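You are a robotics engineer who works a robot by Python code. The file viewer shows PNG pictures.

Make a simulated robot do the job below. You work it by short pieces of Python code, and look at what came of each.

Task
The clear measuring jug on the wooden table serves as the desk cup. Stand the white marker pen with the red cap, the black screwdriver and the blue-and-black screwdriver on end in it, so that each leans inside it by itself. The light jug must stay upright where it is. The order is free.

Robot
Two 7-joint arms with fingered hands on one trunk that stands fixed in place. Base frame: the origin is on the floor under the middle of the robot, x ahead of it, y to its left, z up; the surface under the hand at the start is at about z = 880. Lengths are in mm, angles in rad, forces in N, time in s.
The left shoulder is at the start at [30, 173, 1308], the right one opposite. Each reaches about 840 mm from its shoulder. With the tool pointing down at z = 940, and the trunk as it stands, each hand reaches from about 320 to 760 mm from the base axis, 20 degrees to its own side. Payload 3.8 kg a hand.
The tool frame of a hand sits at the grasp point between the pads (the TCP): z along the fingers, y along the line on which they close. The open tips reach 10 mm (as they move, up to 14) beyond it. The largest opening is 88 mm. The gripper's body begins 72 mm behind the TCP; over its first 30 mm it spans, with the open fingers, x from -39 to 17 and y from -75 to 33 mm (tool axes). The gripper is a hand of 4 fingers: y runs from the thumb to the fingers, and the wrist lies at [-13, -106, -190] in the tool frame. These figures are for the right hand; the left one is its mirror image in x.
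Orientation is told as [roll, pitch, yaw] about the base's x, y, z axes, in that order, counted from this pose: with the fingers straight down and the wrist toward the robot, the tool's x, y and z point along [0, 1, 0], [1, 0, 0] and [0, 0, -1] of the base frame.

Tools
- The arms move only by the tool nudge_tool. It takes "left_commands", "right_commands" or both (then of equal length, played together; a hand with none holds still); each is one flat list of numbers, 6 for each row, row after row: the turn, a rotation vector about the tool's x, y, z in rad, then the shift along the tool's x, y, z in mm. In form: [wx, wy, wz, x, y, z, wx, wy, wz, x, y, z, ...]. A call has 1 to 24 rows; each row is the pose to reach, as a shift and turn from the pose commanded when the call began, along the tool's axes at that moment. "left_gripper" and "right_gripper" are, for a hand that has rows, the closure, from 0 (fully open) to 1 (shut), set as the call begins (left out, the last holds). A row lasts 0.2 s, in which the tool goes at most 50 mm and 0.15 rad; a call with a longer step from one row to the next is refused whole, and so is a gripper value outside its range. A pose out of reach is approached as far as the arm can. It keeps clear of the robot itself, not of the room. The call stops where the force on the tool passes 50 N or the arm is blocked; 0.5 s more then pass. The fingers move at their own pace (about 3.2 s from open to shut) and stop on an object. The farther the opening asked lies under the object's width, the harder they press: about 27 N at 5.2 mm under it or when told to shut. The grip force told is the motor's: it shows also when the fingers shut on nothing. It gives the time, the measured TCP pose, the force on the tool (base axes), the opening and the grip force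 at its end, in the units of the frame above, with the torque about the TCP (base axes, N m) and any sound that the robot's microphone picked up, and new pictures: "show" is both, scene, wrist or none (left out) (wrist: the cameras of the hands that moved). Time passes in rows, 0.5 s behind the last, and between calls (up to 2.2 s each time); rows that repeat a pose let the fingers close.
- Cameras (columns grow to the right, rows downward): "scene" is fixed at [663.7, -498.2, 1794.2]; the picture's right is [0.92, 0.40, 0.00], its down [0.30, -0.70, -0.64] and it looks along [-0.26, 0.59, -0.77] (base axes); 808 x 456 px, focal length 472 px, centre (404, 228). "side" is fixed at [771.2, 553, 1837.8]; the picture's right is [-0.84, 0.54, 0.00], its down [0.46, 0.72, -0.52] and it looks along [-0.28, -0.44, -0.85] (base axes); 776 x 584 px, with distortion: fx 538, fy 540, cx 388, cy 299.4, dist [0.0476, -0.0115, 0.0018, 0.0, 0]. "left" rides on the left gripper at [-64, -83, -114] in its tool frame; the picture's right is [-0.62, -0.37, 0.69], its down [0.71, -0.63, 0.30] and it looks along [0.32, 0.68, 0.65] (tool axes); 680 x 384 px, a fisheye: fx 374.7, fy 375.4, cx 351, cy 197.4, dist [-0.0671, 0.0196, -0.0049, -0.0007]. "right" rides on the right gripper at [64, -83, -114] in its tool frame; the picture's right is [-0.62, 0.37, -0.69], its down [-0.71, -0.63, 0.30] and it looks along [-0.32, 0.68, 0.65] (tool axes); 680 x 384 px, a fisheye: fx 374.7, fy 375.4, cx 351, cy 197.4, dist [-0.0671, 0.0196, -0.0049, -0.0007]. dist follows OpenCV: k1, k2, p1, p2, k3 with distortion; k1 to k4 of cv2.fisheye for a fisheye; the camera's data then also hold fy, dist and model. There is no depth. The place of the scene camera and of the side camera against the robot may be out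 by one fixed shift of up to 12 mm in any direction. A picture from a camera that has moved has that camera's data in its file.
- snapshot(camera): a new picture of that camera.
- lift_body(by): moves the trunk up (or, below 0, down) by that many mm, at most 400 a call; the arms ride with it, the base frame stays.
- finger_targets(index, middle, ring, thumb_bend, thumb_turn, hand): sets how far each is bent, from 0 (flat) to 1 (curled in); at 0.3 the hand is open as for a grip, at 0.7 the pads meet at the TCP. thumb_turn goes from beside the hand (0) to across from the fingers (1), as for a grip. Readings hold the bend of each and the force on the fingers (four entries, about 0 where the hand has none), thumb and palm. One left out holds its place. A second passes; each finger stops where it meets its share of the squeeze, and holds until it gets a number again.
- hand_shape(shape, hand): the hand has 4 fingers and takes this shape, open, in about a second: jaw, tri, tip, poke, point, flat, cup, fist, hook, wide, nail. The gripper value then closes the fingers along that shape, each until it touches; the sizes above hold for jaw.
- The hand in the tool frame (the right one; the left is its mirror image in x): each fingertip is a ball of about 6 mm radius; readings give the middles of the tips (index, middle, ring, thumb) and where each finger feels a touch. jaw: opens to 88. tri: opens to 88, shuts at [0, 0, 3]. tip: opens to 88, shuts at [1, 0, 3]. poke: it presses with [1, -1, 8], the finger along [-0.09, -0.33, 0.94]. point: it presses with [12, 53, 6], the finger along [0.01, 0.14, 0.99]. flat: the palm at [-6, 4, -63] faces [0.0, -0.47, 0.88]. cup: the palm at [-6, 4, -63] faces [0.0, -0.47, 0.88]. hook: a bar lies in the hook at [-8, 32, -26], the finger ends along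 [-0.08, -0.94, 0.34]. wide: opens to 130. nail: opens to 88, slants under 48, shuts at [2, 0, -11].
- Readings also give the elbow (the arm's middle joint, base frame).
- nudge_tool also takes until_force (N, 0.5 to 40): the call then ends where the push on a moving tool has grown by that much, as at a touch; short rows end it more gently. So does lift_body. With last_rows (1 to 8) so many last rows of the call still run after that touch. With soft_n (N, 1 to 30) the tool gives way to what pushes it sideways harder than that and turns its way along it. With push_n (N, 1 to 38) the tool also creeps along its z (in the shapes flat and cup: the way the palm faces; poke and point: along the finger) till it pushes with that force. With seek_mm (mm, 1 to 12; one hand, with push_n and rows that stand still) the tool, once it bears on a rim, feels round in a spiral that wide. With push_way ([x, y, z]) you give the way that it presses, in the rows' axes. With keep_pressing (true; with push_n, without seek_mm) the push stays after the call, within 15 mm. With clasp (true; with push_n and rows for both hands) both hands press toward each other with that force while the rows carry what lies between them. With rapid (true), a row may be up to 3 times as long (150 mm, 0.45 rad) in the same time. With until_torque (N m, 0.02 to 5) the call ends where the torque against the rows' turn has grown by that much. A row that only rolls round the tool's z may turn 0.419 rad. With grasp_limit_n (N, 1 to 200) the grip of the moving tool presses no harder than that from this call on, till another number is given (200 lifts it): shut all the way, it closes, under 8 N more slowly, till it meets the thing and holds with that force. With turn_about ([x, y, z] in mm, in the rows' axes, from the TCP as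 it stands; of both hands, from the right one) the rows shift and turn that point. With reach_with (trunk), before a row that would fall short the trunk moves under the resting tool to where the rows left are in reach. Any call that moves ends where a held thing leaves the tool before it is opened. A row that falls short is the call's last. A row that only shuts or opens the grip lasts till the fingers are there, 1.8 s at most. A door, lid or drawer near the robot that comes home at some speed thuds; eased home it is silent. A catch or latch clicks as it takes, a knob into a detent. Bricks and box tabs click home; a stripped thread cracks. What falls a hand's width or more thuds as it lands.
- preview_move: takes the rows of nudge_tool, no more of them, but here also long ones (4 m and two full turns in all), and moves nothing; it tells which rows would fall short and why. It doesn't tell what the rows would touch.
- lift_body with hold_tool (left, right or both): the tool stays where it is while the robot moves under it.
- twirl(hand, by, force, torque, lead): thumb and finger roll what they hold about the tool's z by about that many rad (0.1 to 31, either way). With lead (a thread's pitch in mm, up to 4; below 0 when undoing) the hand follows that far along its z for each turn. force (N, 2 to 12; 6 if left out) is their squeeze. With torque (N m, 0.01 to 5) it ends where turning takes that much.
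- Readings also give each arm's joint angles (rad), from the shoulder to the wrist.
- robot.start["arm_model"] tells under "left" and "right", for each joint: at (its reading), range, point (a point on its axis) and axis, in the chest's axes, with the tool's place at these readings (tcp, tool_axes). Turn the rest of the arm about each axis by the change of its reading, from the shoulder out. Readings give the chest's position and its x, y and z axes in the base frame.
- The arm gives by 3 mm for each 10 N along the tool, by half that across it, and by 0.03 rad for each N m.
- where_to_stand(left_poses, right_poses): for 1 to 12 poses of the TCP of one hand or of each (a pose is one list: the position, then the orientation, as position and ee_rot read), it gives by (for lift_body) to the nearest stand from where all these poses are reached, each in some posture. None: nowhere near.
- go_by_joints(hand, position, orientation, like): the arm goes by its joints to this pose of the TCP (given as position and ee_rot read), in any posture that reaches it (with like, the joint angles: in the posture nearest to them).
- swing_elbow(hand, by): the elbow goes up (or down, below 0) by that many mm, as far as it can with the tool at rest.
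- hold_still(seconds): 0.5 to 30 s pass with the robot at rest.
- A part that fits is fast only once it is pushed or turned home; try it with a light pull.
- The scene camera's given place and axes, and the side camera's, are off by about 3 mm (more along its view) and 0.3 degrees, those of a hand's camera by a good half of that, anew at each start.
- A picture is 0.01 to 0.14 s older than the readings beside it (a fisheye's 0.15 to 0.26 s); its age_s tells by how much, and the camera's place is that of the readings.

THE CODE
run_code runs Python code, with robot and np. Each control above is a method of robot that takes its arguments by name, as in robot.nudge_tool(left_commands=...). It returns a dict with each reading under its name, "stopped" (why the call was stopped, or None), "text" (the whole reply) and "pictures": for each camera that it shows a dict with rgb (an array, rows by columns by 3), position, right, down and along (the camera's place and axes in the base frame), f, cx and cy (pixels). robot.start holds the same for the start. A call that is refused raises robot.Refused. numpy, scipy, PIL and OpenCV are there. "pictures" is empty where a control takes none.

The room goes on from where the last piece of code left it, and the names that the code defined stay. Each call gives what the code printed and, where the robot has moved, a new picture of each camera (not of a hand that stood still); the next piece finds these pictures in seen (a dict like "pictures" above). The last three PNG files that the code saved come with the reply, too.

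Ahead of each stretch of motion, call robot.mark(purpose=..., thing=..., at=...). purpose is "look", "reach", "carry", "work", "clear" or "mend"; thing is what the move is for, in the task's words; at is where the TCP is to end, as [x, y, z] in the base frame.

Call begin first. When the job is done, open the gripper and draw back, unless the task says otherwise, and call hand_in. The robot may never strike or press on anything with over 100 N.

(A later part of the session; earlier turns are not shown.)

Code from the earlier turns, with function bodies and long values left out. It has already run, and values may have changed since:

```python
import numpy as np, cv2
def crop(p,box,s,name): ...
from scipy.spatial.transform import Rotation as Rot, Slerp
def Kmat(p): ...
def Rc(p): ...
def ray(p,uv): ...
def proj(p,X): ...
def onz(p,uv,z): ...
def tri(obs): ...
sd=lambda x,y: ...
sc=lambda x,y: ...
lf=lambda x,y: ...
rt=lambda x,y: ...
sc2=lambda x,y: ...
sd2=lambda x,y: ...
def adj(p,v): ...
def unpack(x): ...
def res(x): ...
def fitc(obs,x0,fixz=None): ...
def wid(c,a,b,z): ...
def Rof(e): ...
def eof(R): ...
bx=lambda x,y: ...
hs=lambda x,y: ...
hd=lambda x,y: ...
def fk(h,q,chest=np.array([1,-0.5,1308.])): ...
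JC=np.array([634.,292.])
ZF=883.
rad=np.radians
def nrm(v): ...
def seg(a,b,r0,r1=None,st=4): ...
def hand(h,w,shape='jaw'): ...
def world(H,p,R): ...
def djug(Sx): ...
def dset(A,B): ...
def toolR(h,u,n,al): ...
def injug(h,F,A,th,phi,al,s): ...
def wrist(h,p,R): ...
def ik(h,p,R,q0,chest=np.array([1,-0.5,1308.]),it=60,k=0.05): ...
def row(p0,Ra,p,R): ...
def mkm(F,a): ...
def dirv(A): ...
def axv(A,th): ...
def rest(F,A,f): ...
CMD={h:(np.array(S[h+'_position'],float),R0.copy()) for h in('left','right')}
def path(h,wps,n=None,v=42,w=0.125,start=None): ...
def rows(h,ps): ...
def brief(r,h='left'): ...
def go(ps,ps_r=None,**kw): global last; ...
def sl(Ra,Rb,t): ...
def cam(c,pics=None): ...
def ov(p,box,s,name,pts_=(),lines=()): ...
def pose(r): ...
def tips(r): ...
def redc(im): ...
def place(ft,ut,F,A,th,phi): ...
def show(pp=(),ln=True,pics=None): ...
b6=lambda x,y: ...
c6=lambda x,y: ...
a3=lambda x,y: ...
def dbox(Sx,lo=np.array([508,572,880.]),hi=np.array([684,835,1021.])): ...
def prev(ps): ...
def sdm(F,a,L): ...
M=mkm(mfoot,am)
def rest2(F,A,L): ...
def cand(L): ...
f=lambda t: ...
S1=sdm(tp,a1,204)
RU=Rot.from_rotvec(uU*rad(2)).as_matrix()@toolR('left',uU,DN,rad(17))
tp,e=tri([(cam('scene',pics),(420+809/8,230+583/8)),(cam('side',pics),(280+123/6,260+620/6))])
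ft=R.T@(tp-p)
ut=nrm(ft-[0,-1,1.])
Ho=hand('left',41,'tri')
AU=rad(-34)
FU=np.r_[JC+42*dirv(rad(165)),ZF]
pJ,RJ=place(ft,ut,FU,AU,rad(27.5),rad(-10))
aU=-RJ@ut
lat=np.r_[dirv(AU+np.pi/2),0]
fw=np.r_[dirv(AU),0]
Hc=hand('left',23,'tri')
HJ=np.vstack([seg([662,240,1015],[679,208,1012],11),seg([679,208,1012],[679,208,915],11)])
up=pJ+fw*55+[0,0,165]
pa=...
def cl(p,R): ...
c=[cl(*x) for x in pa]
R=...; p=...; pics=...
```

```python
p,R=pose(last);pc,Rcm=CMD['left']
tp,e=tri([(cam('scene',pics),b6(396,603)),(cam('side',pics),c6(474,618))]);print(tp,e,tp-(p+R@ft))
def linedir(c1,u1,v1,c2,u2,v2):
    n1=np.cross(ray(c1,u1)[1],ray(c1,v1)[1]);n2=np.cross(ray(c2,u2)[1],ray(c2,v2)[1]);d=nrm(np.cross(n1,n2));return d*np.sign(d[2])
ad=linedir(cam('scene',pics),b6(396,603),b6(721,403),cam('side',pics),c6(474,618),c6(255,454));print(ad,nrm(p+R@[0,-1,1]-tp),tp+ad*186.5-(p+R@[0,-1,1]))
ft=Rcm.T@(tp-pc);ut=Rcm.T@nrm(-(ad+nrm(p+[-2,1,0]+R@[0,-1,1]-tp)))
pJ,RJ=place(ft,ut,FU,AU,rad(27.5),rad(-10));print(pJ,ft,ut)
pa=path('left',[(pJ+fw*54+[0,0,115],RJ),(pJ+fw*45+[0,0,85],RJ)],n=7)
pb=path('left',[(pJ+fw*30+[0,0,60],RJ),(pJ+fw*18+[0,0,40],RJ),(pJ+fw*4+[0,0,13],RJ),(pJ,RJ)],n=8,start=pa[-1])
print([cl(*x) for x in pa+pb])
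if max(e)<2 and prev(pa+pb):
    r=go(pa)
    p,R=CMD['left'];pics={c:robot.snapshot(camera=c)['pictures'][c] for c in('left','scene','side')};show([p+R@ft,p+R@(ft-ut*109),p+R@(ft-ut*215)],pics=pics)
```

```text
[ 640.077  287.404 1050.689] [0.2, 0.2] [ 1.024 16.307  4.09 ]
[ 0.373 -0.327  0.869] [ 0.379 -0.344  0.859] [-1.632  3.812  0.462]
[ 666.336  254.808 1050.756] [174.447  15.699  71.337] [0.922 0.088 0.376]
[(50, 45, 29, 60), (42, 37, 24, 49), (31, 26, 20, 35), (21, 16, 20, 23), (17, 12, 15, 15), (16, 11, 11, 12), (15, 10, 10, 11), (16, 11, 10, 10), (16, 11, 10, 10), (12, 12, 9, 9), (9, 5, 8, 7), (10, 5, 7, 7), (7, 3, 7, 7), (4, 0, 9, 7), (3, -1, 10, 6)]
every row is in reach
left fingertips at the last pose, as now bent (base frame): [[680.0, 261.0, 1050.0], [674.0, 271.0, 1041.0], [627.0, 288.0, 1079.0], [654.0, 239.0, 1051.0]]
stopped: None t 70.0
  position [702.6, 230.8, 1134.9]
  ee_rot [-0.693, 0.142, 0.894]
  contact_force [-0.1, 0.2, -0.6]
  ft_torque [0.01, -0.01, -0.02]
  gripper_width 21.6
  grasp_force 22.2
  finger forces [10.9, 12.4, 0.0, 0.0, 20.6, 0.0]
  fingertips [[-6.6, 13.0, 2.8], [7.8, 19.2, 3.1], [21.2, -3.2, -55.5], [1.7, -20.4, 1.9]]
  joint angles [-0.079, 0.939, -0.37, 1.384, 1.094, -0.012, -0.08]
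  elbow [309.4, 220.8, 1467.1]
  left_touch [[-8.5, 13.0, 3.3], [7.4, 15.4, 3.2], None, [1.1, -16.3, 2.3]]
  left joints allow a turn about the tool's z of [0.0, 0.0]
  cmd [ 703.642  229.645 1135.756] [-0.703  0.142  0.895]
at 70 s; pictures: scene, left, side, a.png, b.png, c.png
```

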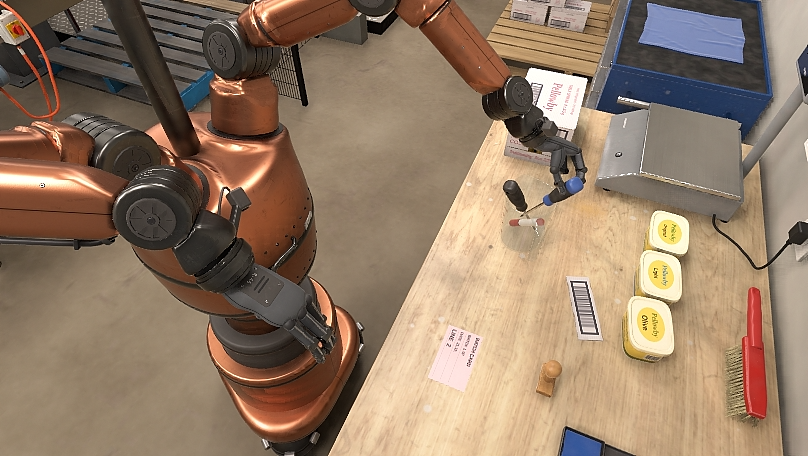

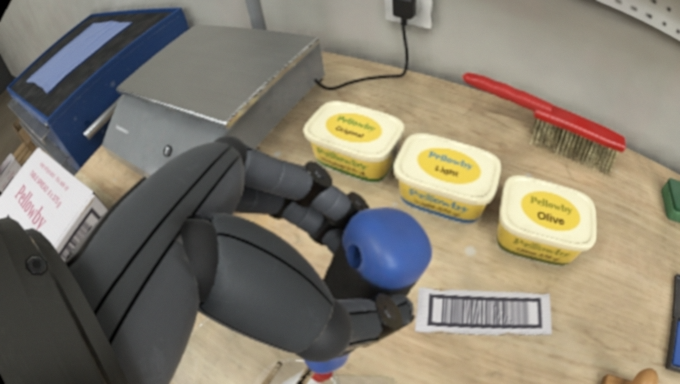

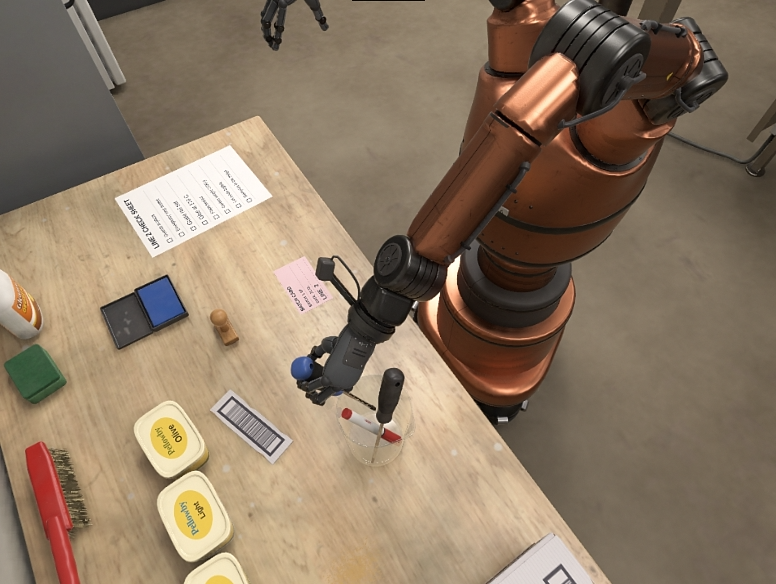

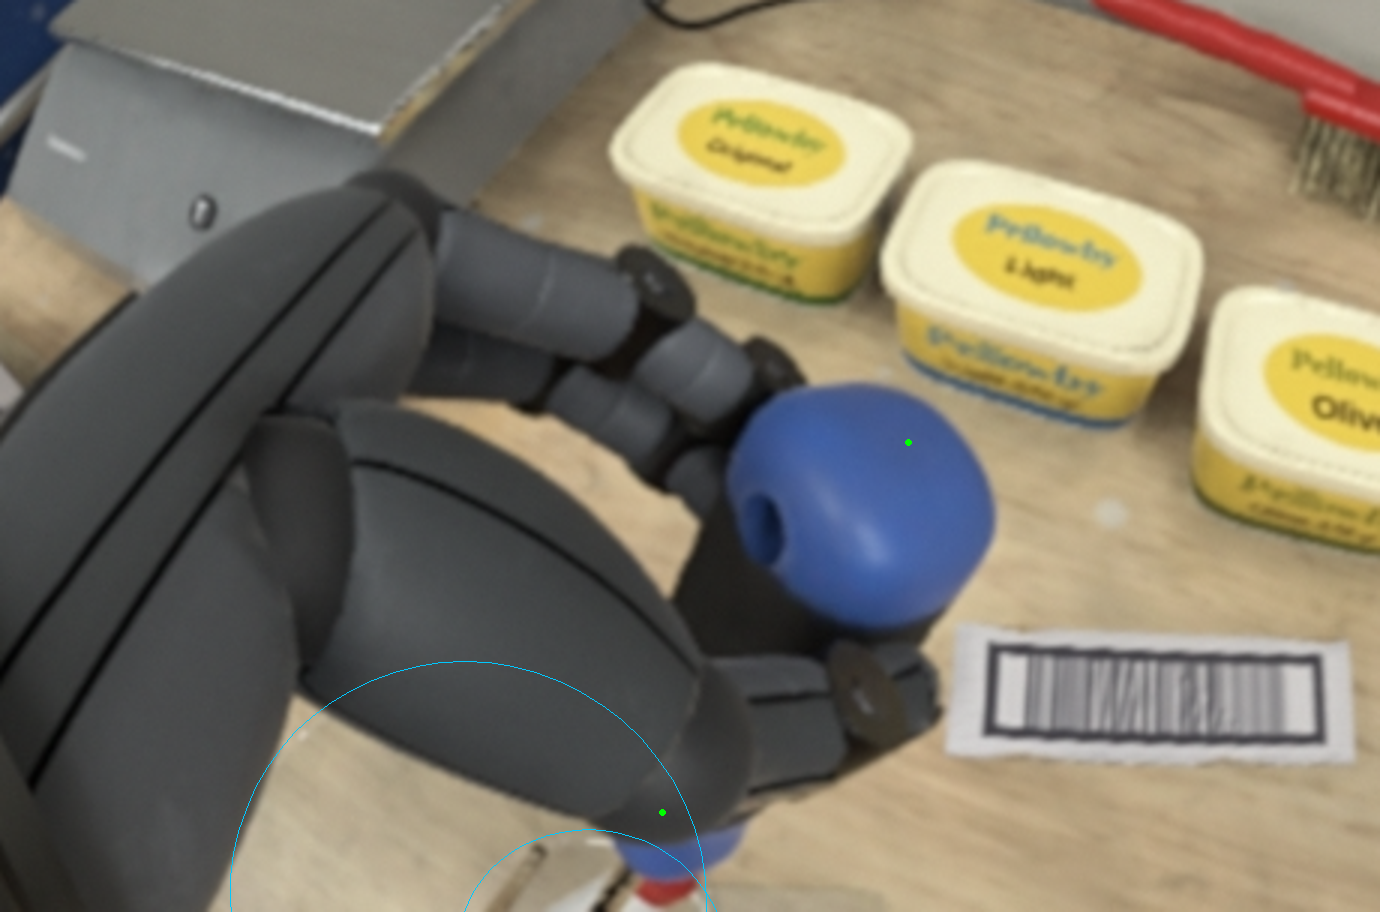

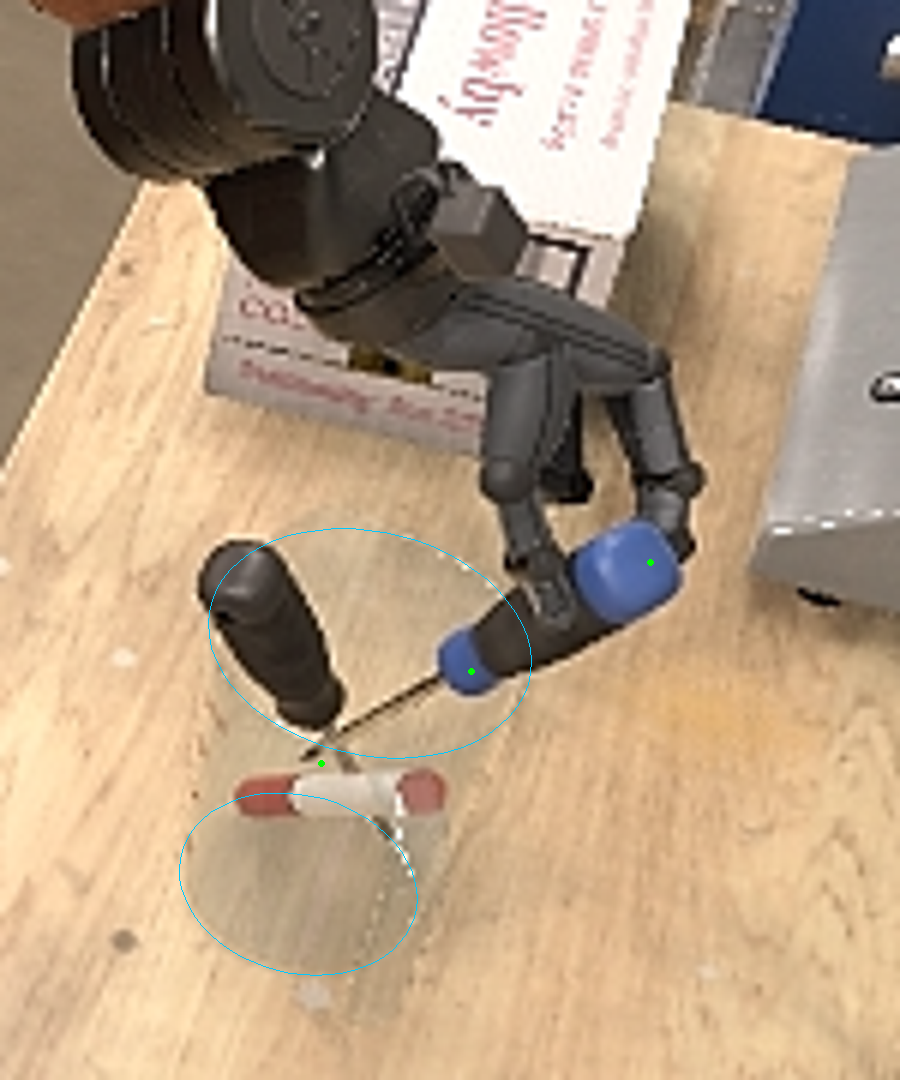

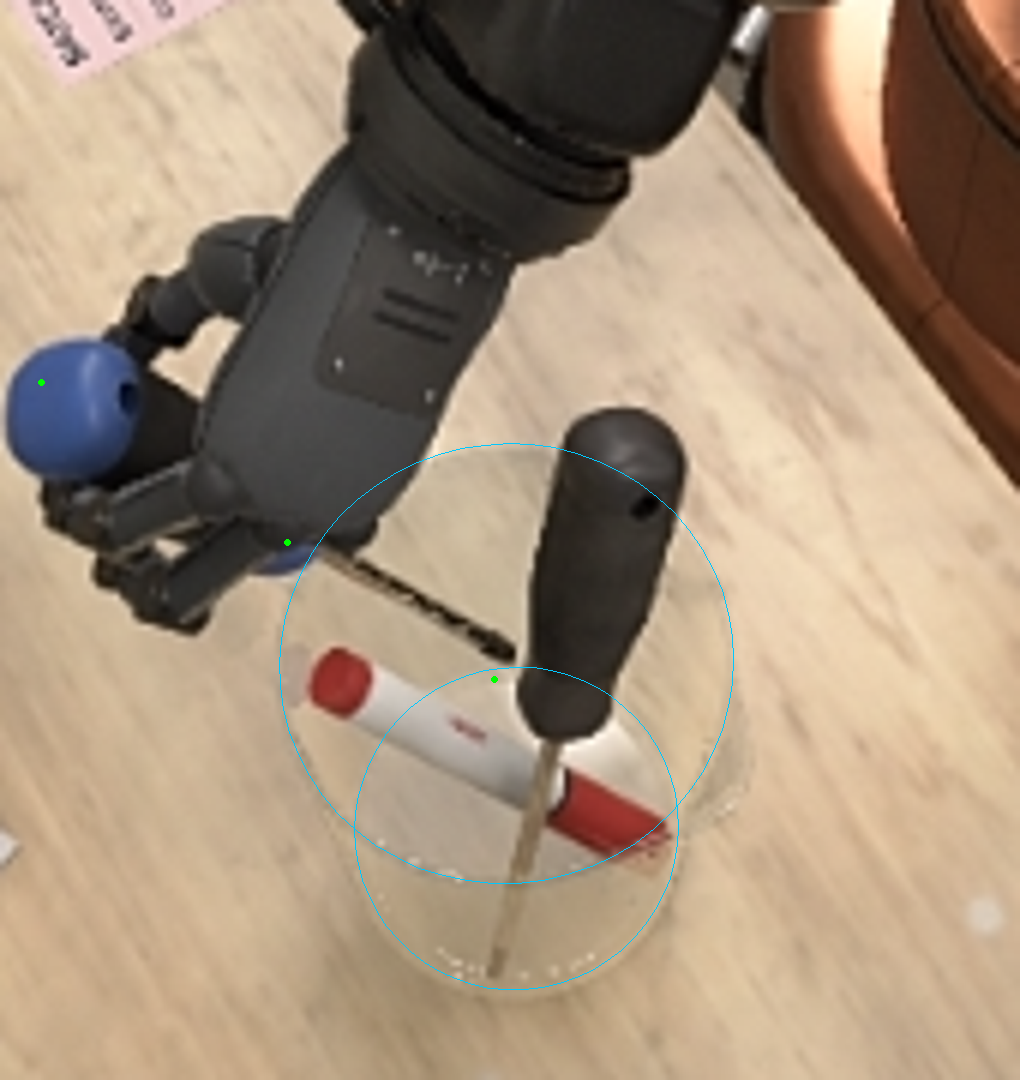

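```python
pc,Rcm=CMD['left'];g0=ft-ut*186.5
tp,e=tri([(cam('scene',pics),b6(302,758)),(cam('side',pics),c6(515,657))]);print(tp,e,tp-(pc+Rcm@ft))
ft=0.2*ft+0.8*(Rcm.T@(tp-pc));ut=nrm(ft-g0);print(ft,np.linalg.norm(ft-g0))
FU=np.r_[JC+41*dirv(rad(165)),ZF]
pJ,RJ=place(ft,ut,FU,AU,rad(27.3),rad(-10));print(pJ)
pb=path('left',[(pJ+fw*29+[0,0,60],RJ),(pJ+fw*17+[0,0,40],RJ),(pJ+fw*4+[0,0,12],RJ)],n=8)
print([cl(*x) for x in pb])
if max(e)<2 and prev(pb):
    r=go(pb)
    if not r['stopped']: r=go([(pJ+fw*max(z,0)/3+[0,0,z],RJ) for z in (9,6,4,2,0.5,-1,-2.5)],until_force=2)
    p,R=CMD['left'];pics={c:robot.snapshot(camera=c)['pictures'][c] for c in('left','scene','side')};show([p+R@ft,p+R@(ft-ut*109),p+R@(ft-ut*215)],pics=pics)
```

```text
[622.88  275.992 969.707] [0.2, 0.2] [-7.858 -1.715  1.707]
[177.116  10.553  68.23 ] 187.454153072546
[ 667.11   254.601 1051.951]
[(17, 12, 9, 16), (17, 12, 9, 13), (15, 12, 9, 9), (10, 8, 8, 8), (10, 4, 7, 7), (9, 5, 7, 7), (7, 3, 8, 6), (6, 2, 8, 6)]
every row is in reach
left fingertips at the last pose, as now bent (base frame): [[685.0, 259.0, 1064.0], [678.0, 269.0, 1054.0], [630.0, 286.0, 1091.0], [658.0, 237.0, 1064.0]]
stopped: None t 72.0
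  position [669.7, 251.1, 1063.5]
  ee_rot [-0.727, 0.126, 0.87]
  contact_force [-0.5, 0.3, -0.6]
  ft_torque [-0.01, -0.05, 0.0]
  gripper_width 21.6
  grasp_force 22.4
  finger forces [10.9, 12.3, 0.1, 0.1, 20.7, 0.0]
  fingertips [[-6.6, 13.0, 2.8], [7.8, 19.2, 3.1], [21.2, -3.2, -55.5], [1.7, -20.4, 1.9]]
  joint angles [0.426, 0.991, 0.251, 1.511, 0.602, -0.337, -0.054]
  elbow [297.9, 332.3, 1414.1]
  left_touch [[-8.4, 12.9, 3.7], [8.5, 15.6, 4.2], None, [0.0, -16.6, 1.4]]
  left joints allow a turn about the tool's z of [2.094, -0.175]
  cmd [ 670.426  252.364 1063.951] [-0.73   0.123  0.87 ]
stopped: stopped in row 7 (left hand): the force on the tool changed by as much as was asked; the commanded pose now lies on the row's line, as far along as the tool got t 73.9
  position [666.7, 254.7, 1051.8]
  ee_rot [-0.723, 0.126, 0.869]
  contact_force [-0.1, -0.1, 0.1]
  ft_torque [-0.01, -0.05, 0.0]
  gripper_width 21.6
  grasp_force 22.5
  finger forces [10.9, 12.8, 0.1, 0.0, 20.7, 0.0]
  fingertips [[-6.6, 13.0, 2.8], [7.8, 19.2, 3.1], [21.2, -3.2, -55.5], [-0.5, -20.4, 1.9]]
  joint angles [0.456, 1.012, 0.274, 1.513, 0.56, -0.353, -0.042]
  elbow [295.5, 333.3, 1405.2]
  left_touch [[-8.5, 13.8, 2.9], [8.8, 16.2, 3.0], None, [0.8, -16.5, 2.0]]
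  left joints allow a turn about the tool's z of [1.92, -0.175]
  stopped in row 7 (left hand) the force on the tool changed by as much as was asked; the commanded pose now lies on the row's line, as far along as the tool got
  cmd [ 667.11   254.601 1049.451] [-0.73   0.123  0.87 ]
at 74 s; pictures: scene, left, side, a.png, b.png, c.png
```

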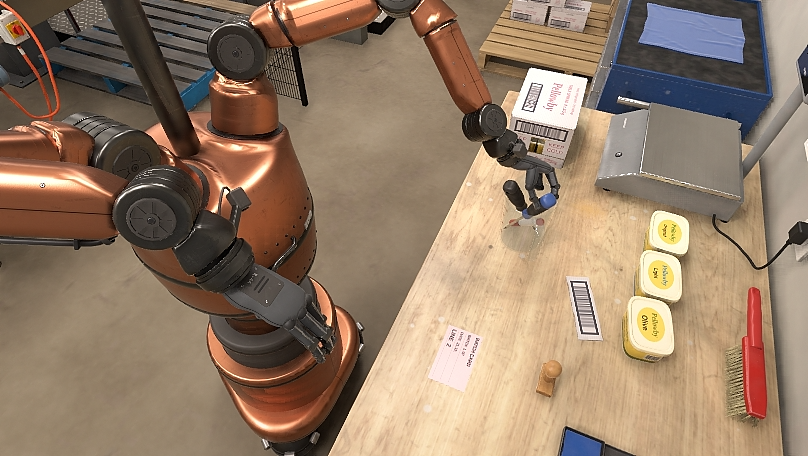

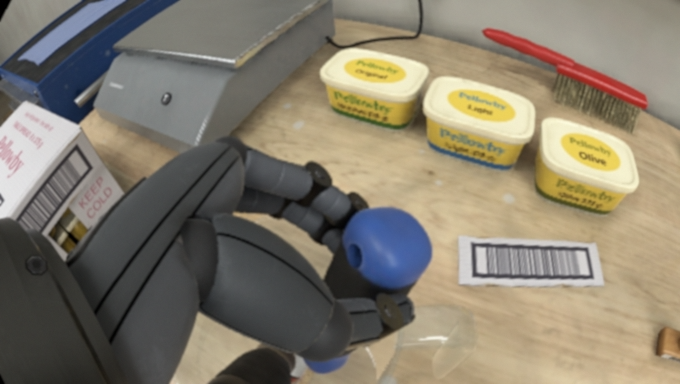

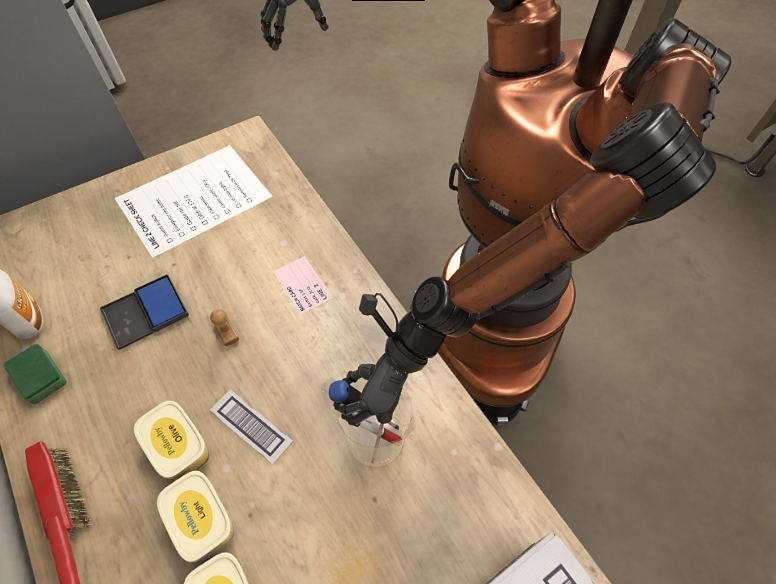

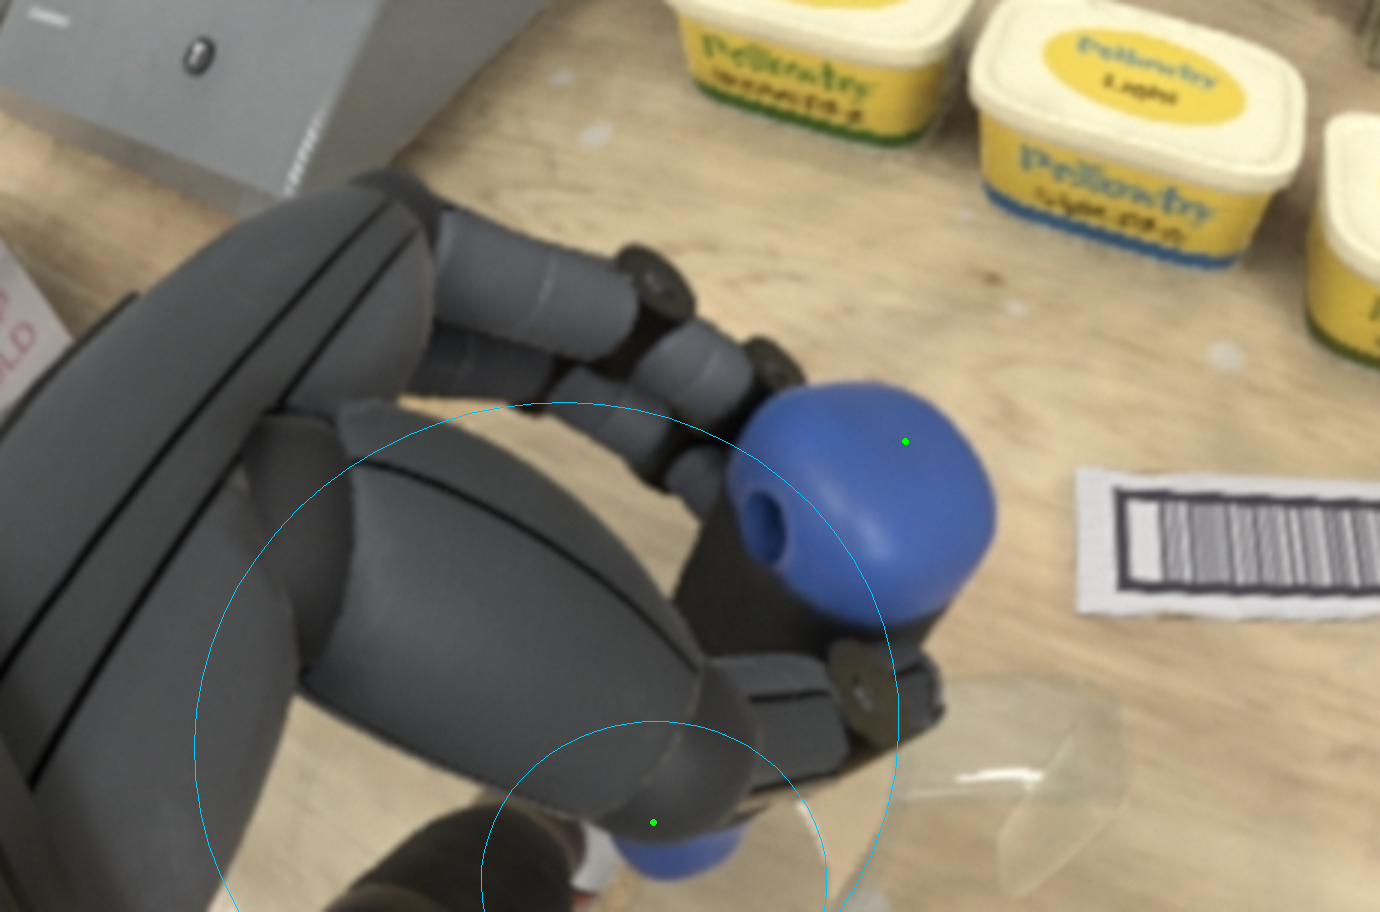

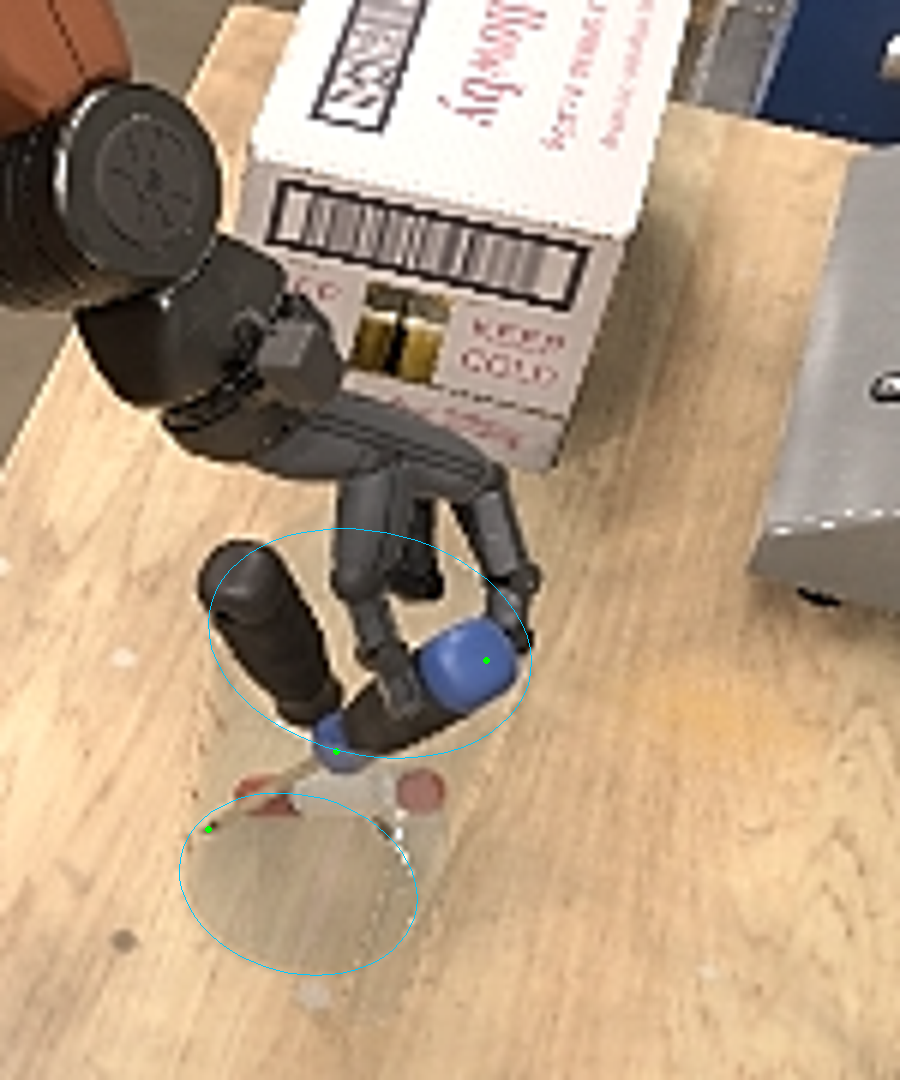

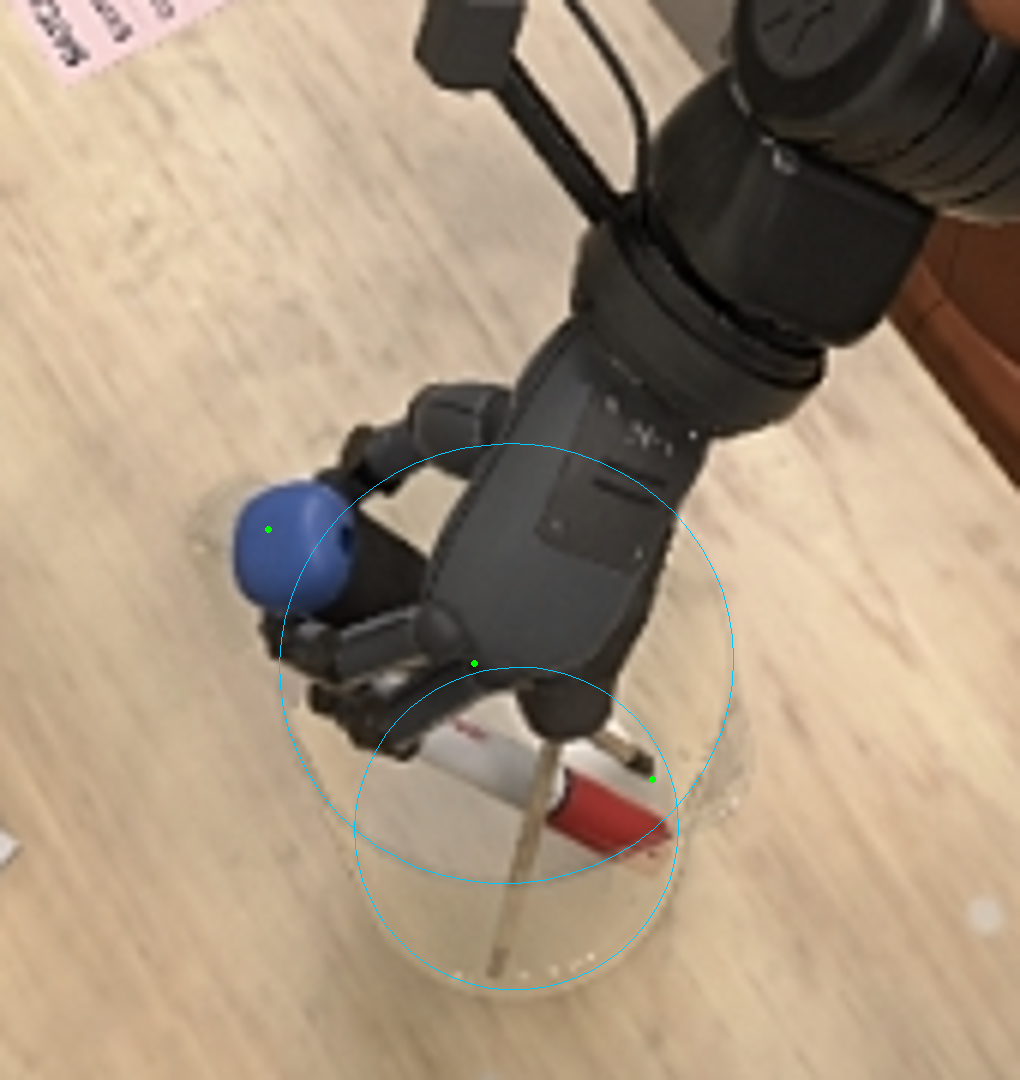

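```python
p0,Rk=CMD['left'];tp=p0+Rk@ft
def lean(d):
    Q=Rot.from_rotvec(lat*rad(d)).as_matrix();return tp+Q@(p0-tp),Q@Rk
print(lean(1.1)[0]-p0)
r=go([lean(.6),lean(1.1)])
robot.mark(purpose='clear',thing='blue-and-black screwdriver',at=[590.,290.,1230.])
r=go([CMD['left']],left_gripper=0.54)
pics={c:robot.snapshot(camera=c)['pictures'][c] for c in('left','scene','side')};show(pics=pics)
```

```text
[ 2.666 -1.798 -1.726]
stopped: None t 74.7
  position [669.3, 251.8, 1050.3]
  ee_rot [-0.71, 0.129, 0.87]
  contact_force [-0.5, 0.2, -1.3]
  ft_torque [-0.04, -0.05, -0.03]
  gripper_width 21.6
  grasp_force 22.4
  finger forces [11.0, 12.6, 0.0, 0.1, 20.6, 0.0]
  fingertips [[-6.6, 13.0, 2.8], [7.8, 19.2, 3.1], [21.2, -3.2, -55.5], [-0.5, -20.4, 1.9]]
  joint angles [0.424, 1.016, 0.239, 1.494, 0.597, -0.339, -0.058]
  elbow [301.0, 327.8, 1405.2]
  left_touch [[-8.3, 12.8, 2.8], [8.0, 15.8, 2.6], None, [-0.1, -16.7, 2.3]]
  left joints allow a turn about the tool's z of [1.92, -0.175]
  cmd [ 669.366  252.902 1050.074] [-0.704  0.128  0.871]
stopped: None t 76.0
  position [669.6, 252.0, 1049.8]
  ee_rot [-0.709, 0.128, 0.87]
  contact_force [0.2, 1.6, -0.6]
  ft_torque [-0.02, -0.01, 0.02]
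  gripper_width 43.0
  grasp_force 0.0
  finger forces [0.0, 0.4, 0.0, 0.1, 0.0, 0.1]
  fingertips [[-6.7, 28.8, 3.0], [7.2, 28.0, 2.5], [21.1, -6.6, -47.6], [0.7, -26.8, 2.5]]
  joint angles [0.422, 1.018, 0.237, 1.492, 0.597, -0.339, -0.058]
  elbow [299.9, 328.9, 1401.4]
  left_mean force [-0.01, -0.07, -0.12]
  left_touch [None, [6.9, 22.5, 3.5], None, None]
  right_mean force [-0.02, 0.29, -0.04]
  left joints allow a turn about the tool's z of [1.92, -0.175]
  cmd [ 669.366  252.902 1050.074] [-0.704  0.128  0.871]
at 76 s; pictures: scene, left, side, a.png, b.png, c.png
```

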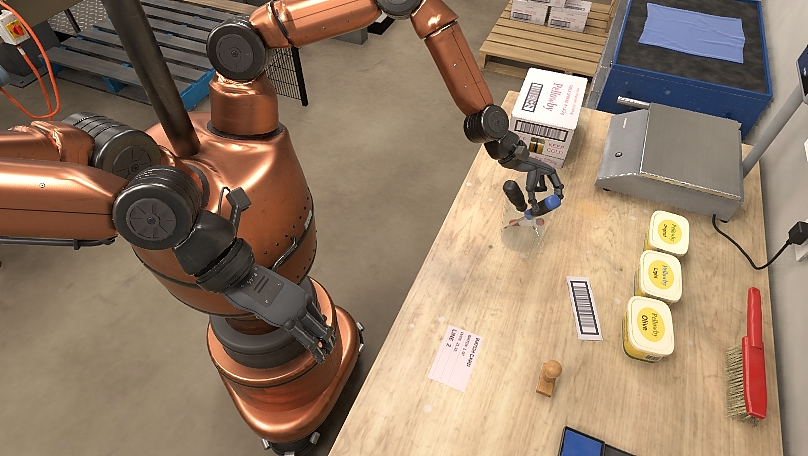

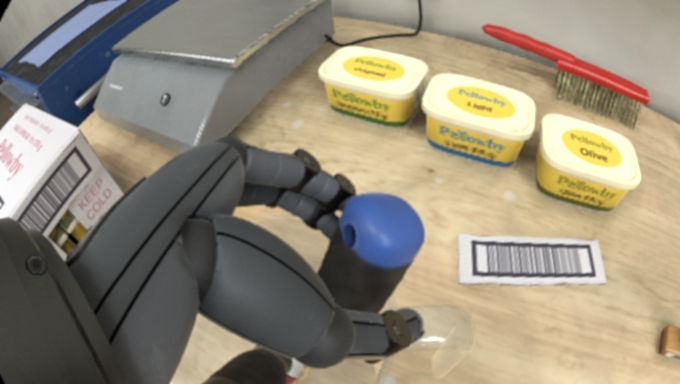

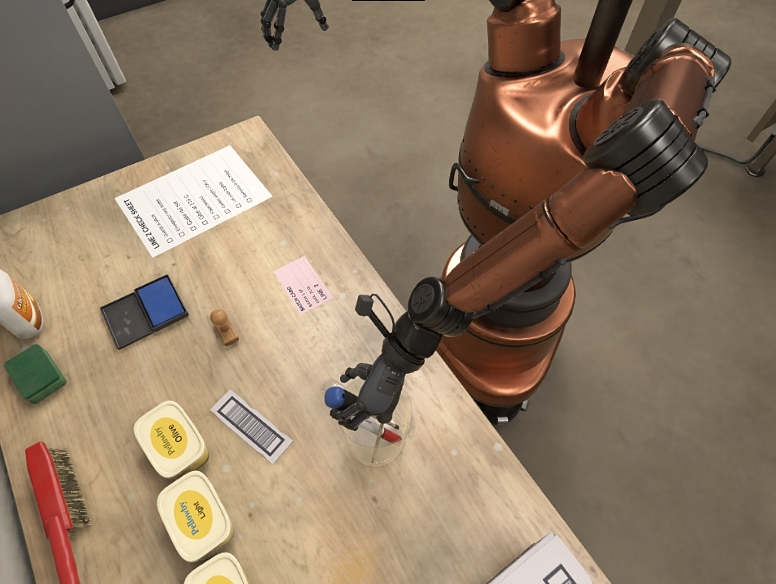

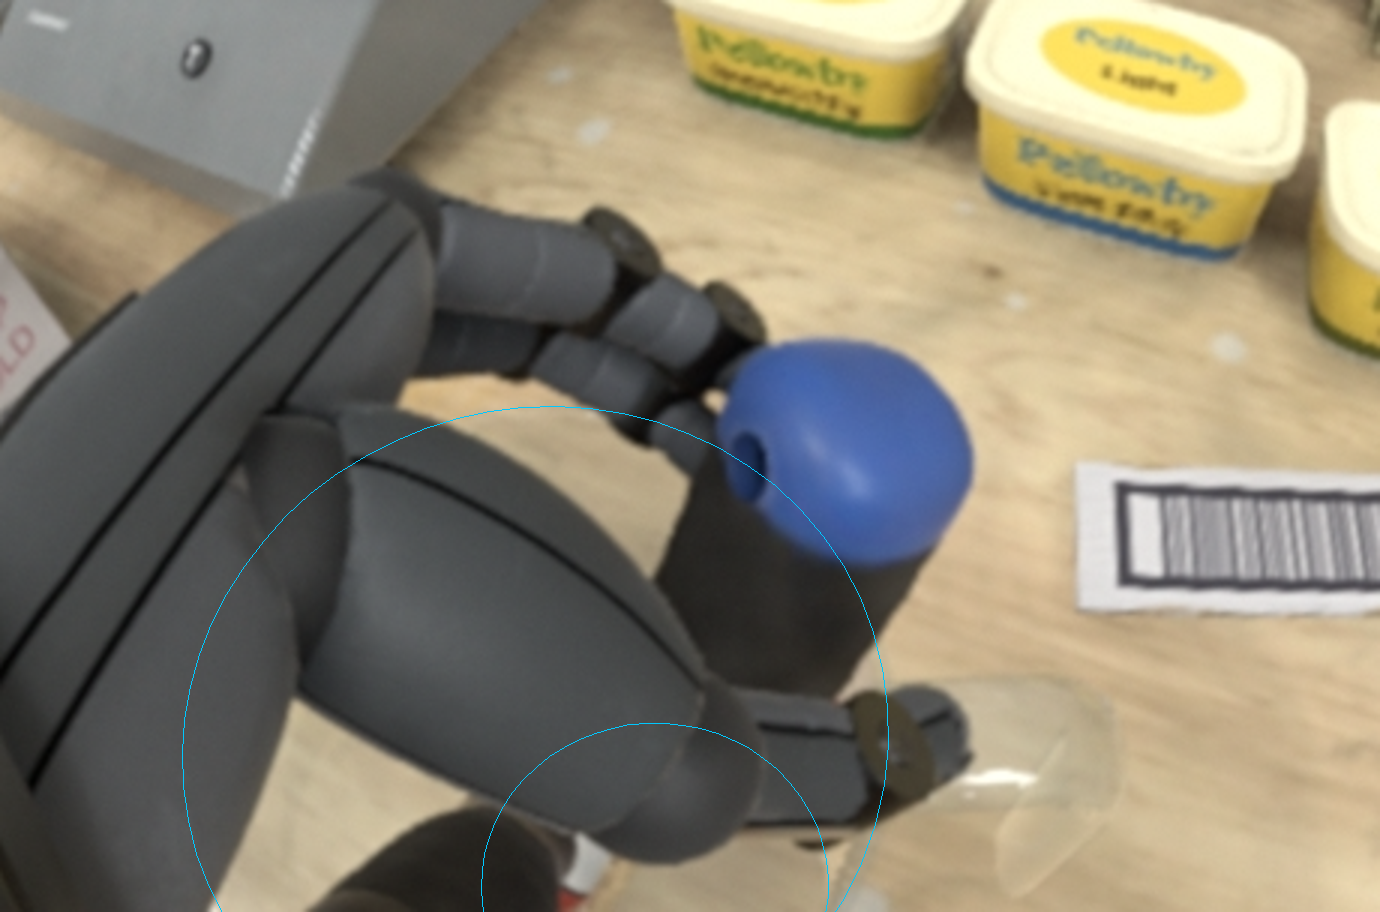

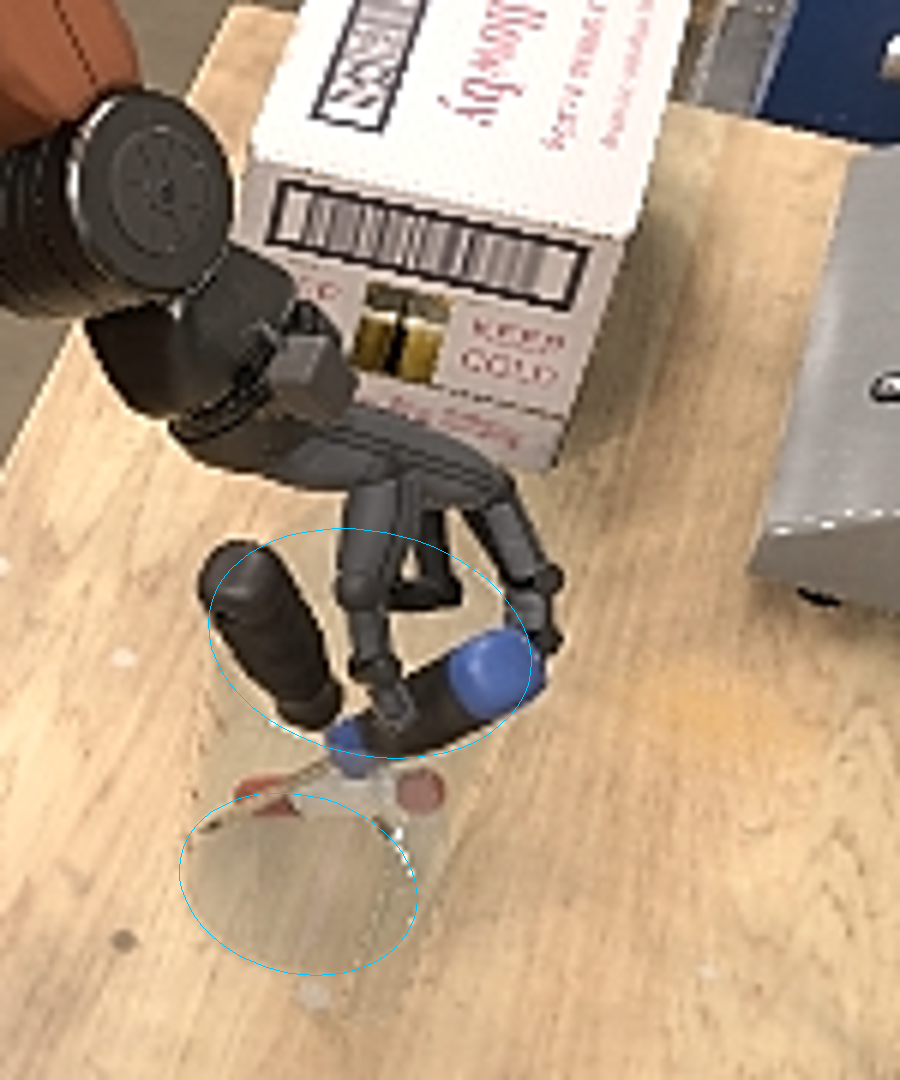

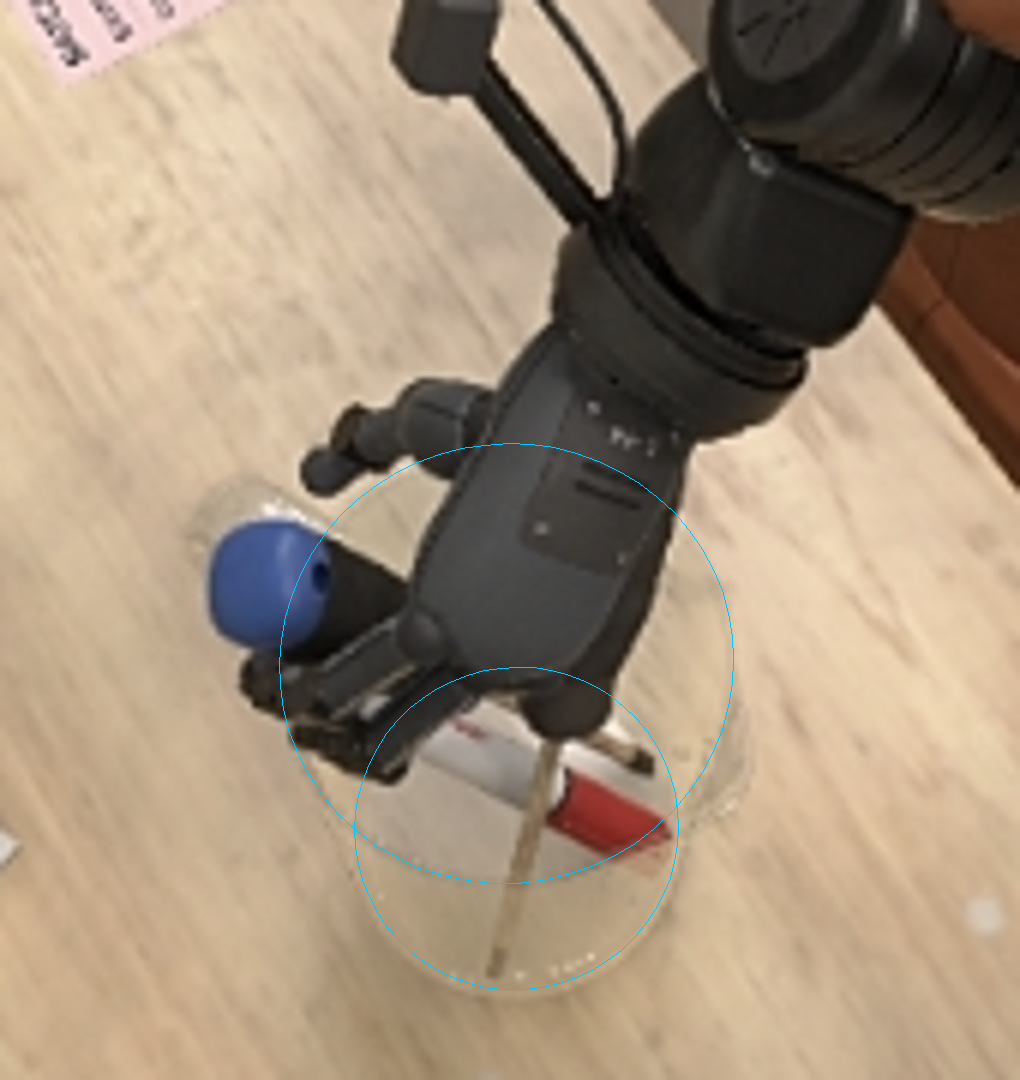

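```python
p0,Rk=CMD['left'];endp=np.array([540,270,1230.])
d=nrm(-Rk[:,2]*.6+[0,0,.6])
pa=[(p0+Rk[:,1]*y+d*s,Rk) for y,s in((.5,0),(1,0),(1.5,0),(2,.5),(2.5,2),(3,5),(3,10),(3,18),(3,30))]
pa+=path('left',[(p0+d*75,Rk),(endp,Rk)],start=pa[-1],v=35)
H8=hand('left',88,'tri');c=[(round(djug(world(H8,*x)).min()),round(dset(world(H8,*x),S1))) for x in pa];print(c)
if prev(pa) and np.min(c)>6:
    robot.mark(purpose='clear',thing='blue-and-black screwdriver',at=[float(x) for x in endp])
    r=go(pa,left_gripper=0.0)
    pics={c:robot.snapshot(camera=c)['pictures'][c] for c in('left','scene','side')};show(pics=pics)
```

```text
[(4, 19), (4, 19), (5, 19), (5, 20), (6, 20), (9, 21), (13, 22), (20, 24), (31, 29), (43, 36), (64, 53), (93, 76), (122, 99), (147, 115), (166, 130), (178, 142), (184, 149)]
every row is in reach
left fingertips at the last pose, as now bent (base frame): [[563.0, 286.0, 1229.0], [555.0, 293.0, 1220.0], [502.0, 297.0, 1253.0], [524.0, 248.0, 1233.0]]
at 76 s; pictures: scene, side
```

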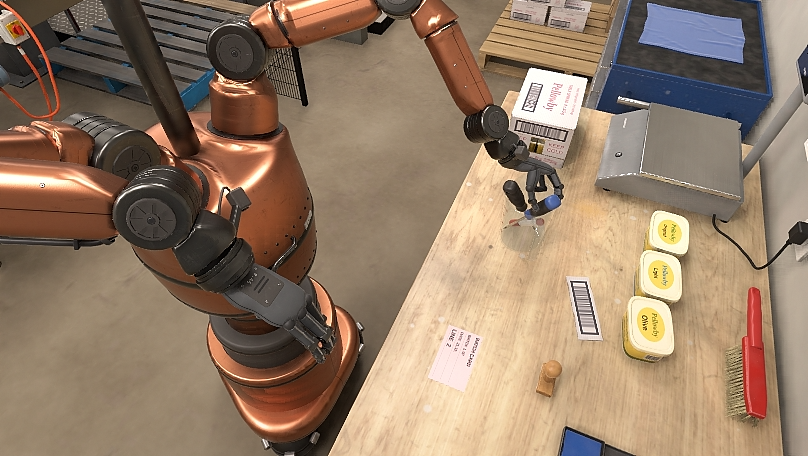

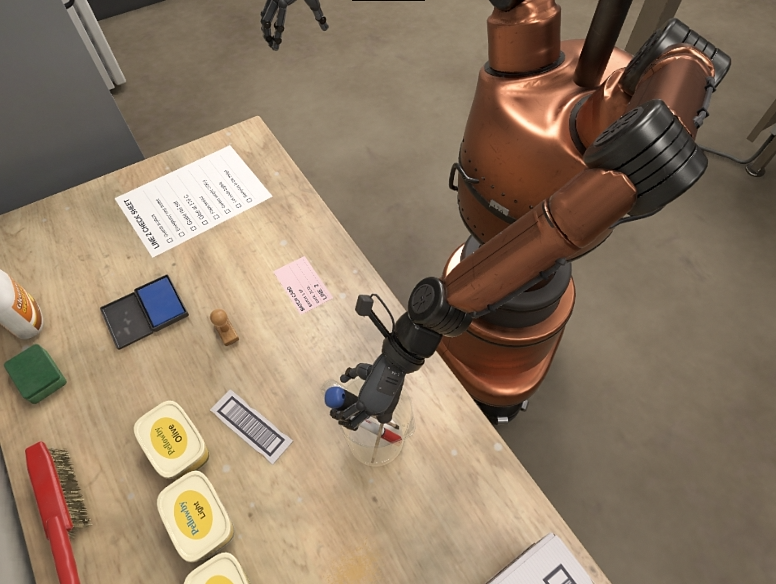

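```python
pa=[(p0+Rk[:,1]*y+d*s,Rk) for y,s in((.5,.5),(1,1),(1.5,2),(2,3),(2.5,5),(3,8),(3,13),(3,20),(3,32))]
pa+=path('left',[(p0+d*75,Rk),(endp,Rk)],start=pa[-1],v=35)
c=[round(djug(world(hand('left',min(88,43+6*(i+3)),'tri'),*x)).min()) for i,x in enumerate(pa)];print(c)
robot.mark(purpose='clear',thing='blue-and-black screwdriver',at=[float(x) for x in endp])
r=go(pa,left_gripper=0.0)
pics={c:robot.snapshot(camera=c)['pictures'][c] for c in('left','scene','side')};show(pics=pics)
```

```text
[6, 6, 6, 7, 9, 11, 16, 22, 33, 44, 66, 94, 123, 148, 166, 178, 184]
stopped: None t 80.7
  position [539.0, 269.2, 1231.3]
  ee_rot [-0.71, 0.128, 0.872]
  contact_force [-0.5, -0.1, 0.0]
  ft_torque [0.01, -0.03, 0.02]
  gripper_width 83.1
  grasp_force 0.0
  finger forces [0.0, 0.1, 0.1, 0.0, 0.0, 0.1]
  fingertips [[-7.5, 49.5, 2.9], [7.4, 50.2, 2.7], [21.1, -6.6, -47.6], [-0.2, -50.5, 1.4]]
  joint angles [0.346, 0.311, 0.129, 2.082, 0.749, -0.215, -0.047]
  elbow [155.1, 312.4, 1573.8]
  left joints allow a turn about the tool's z of [0.0, 0.0]
  cmd [ 540.  270. 1230.] [-0.704  0.128  0.871]
at 81 s; pictures: scene, left, side, a.png, b.png, c.png
```

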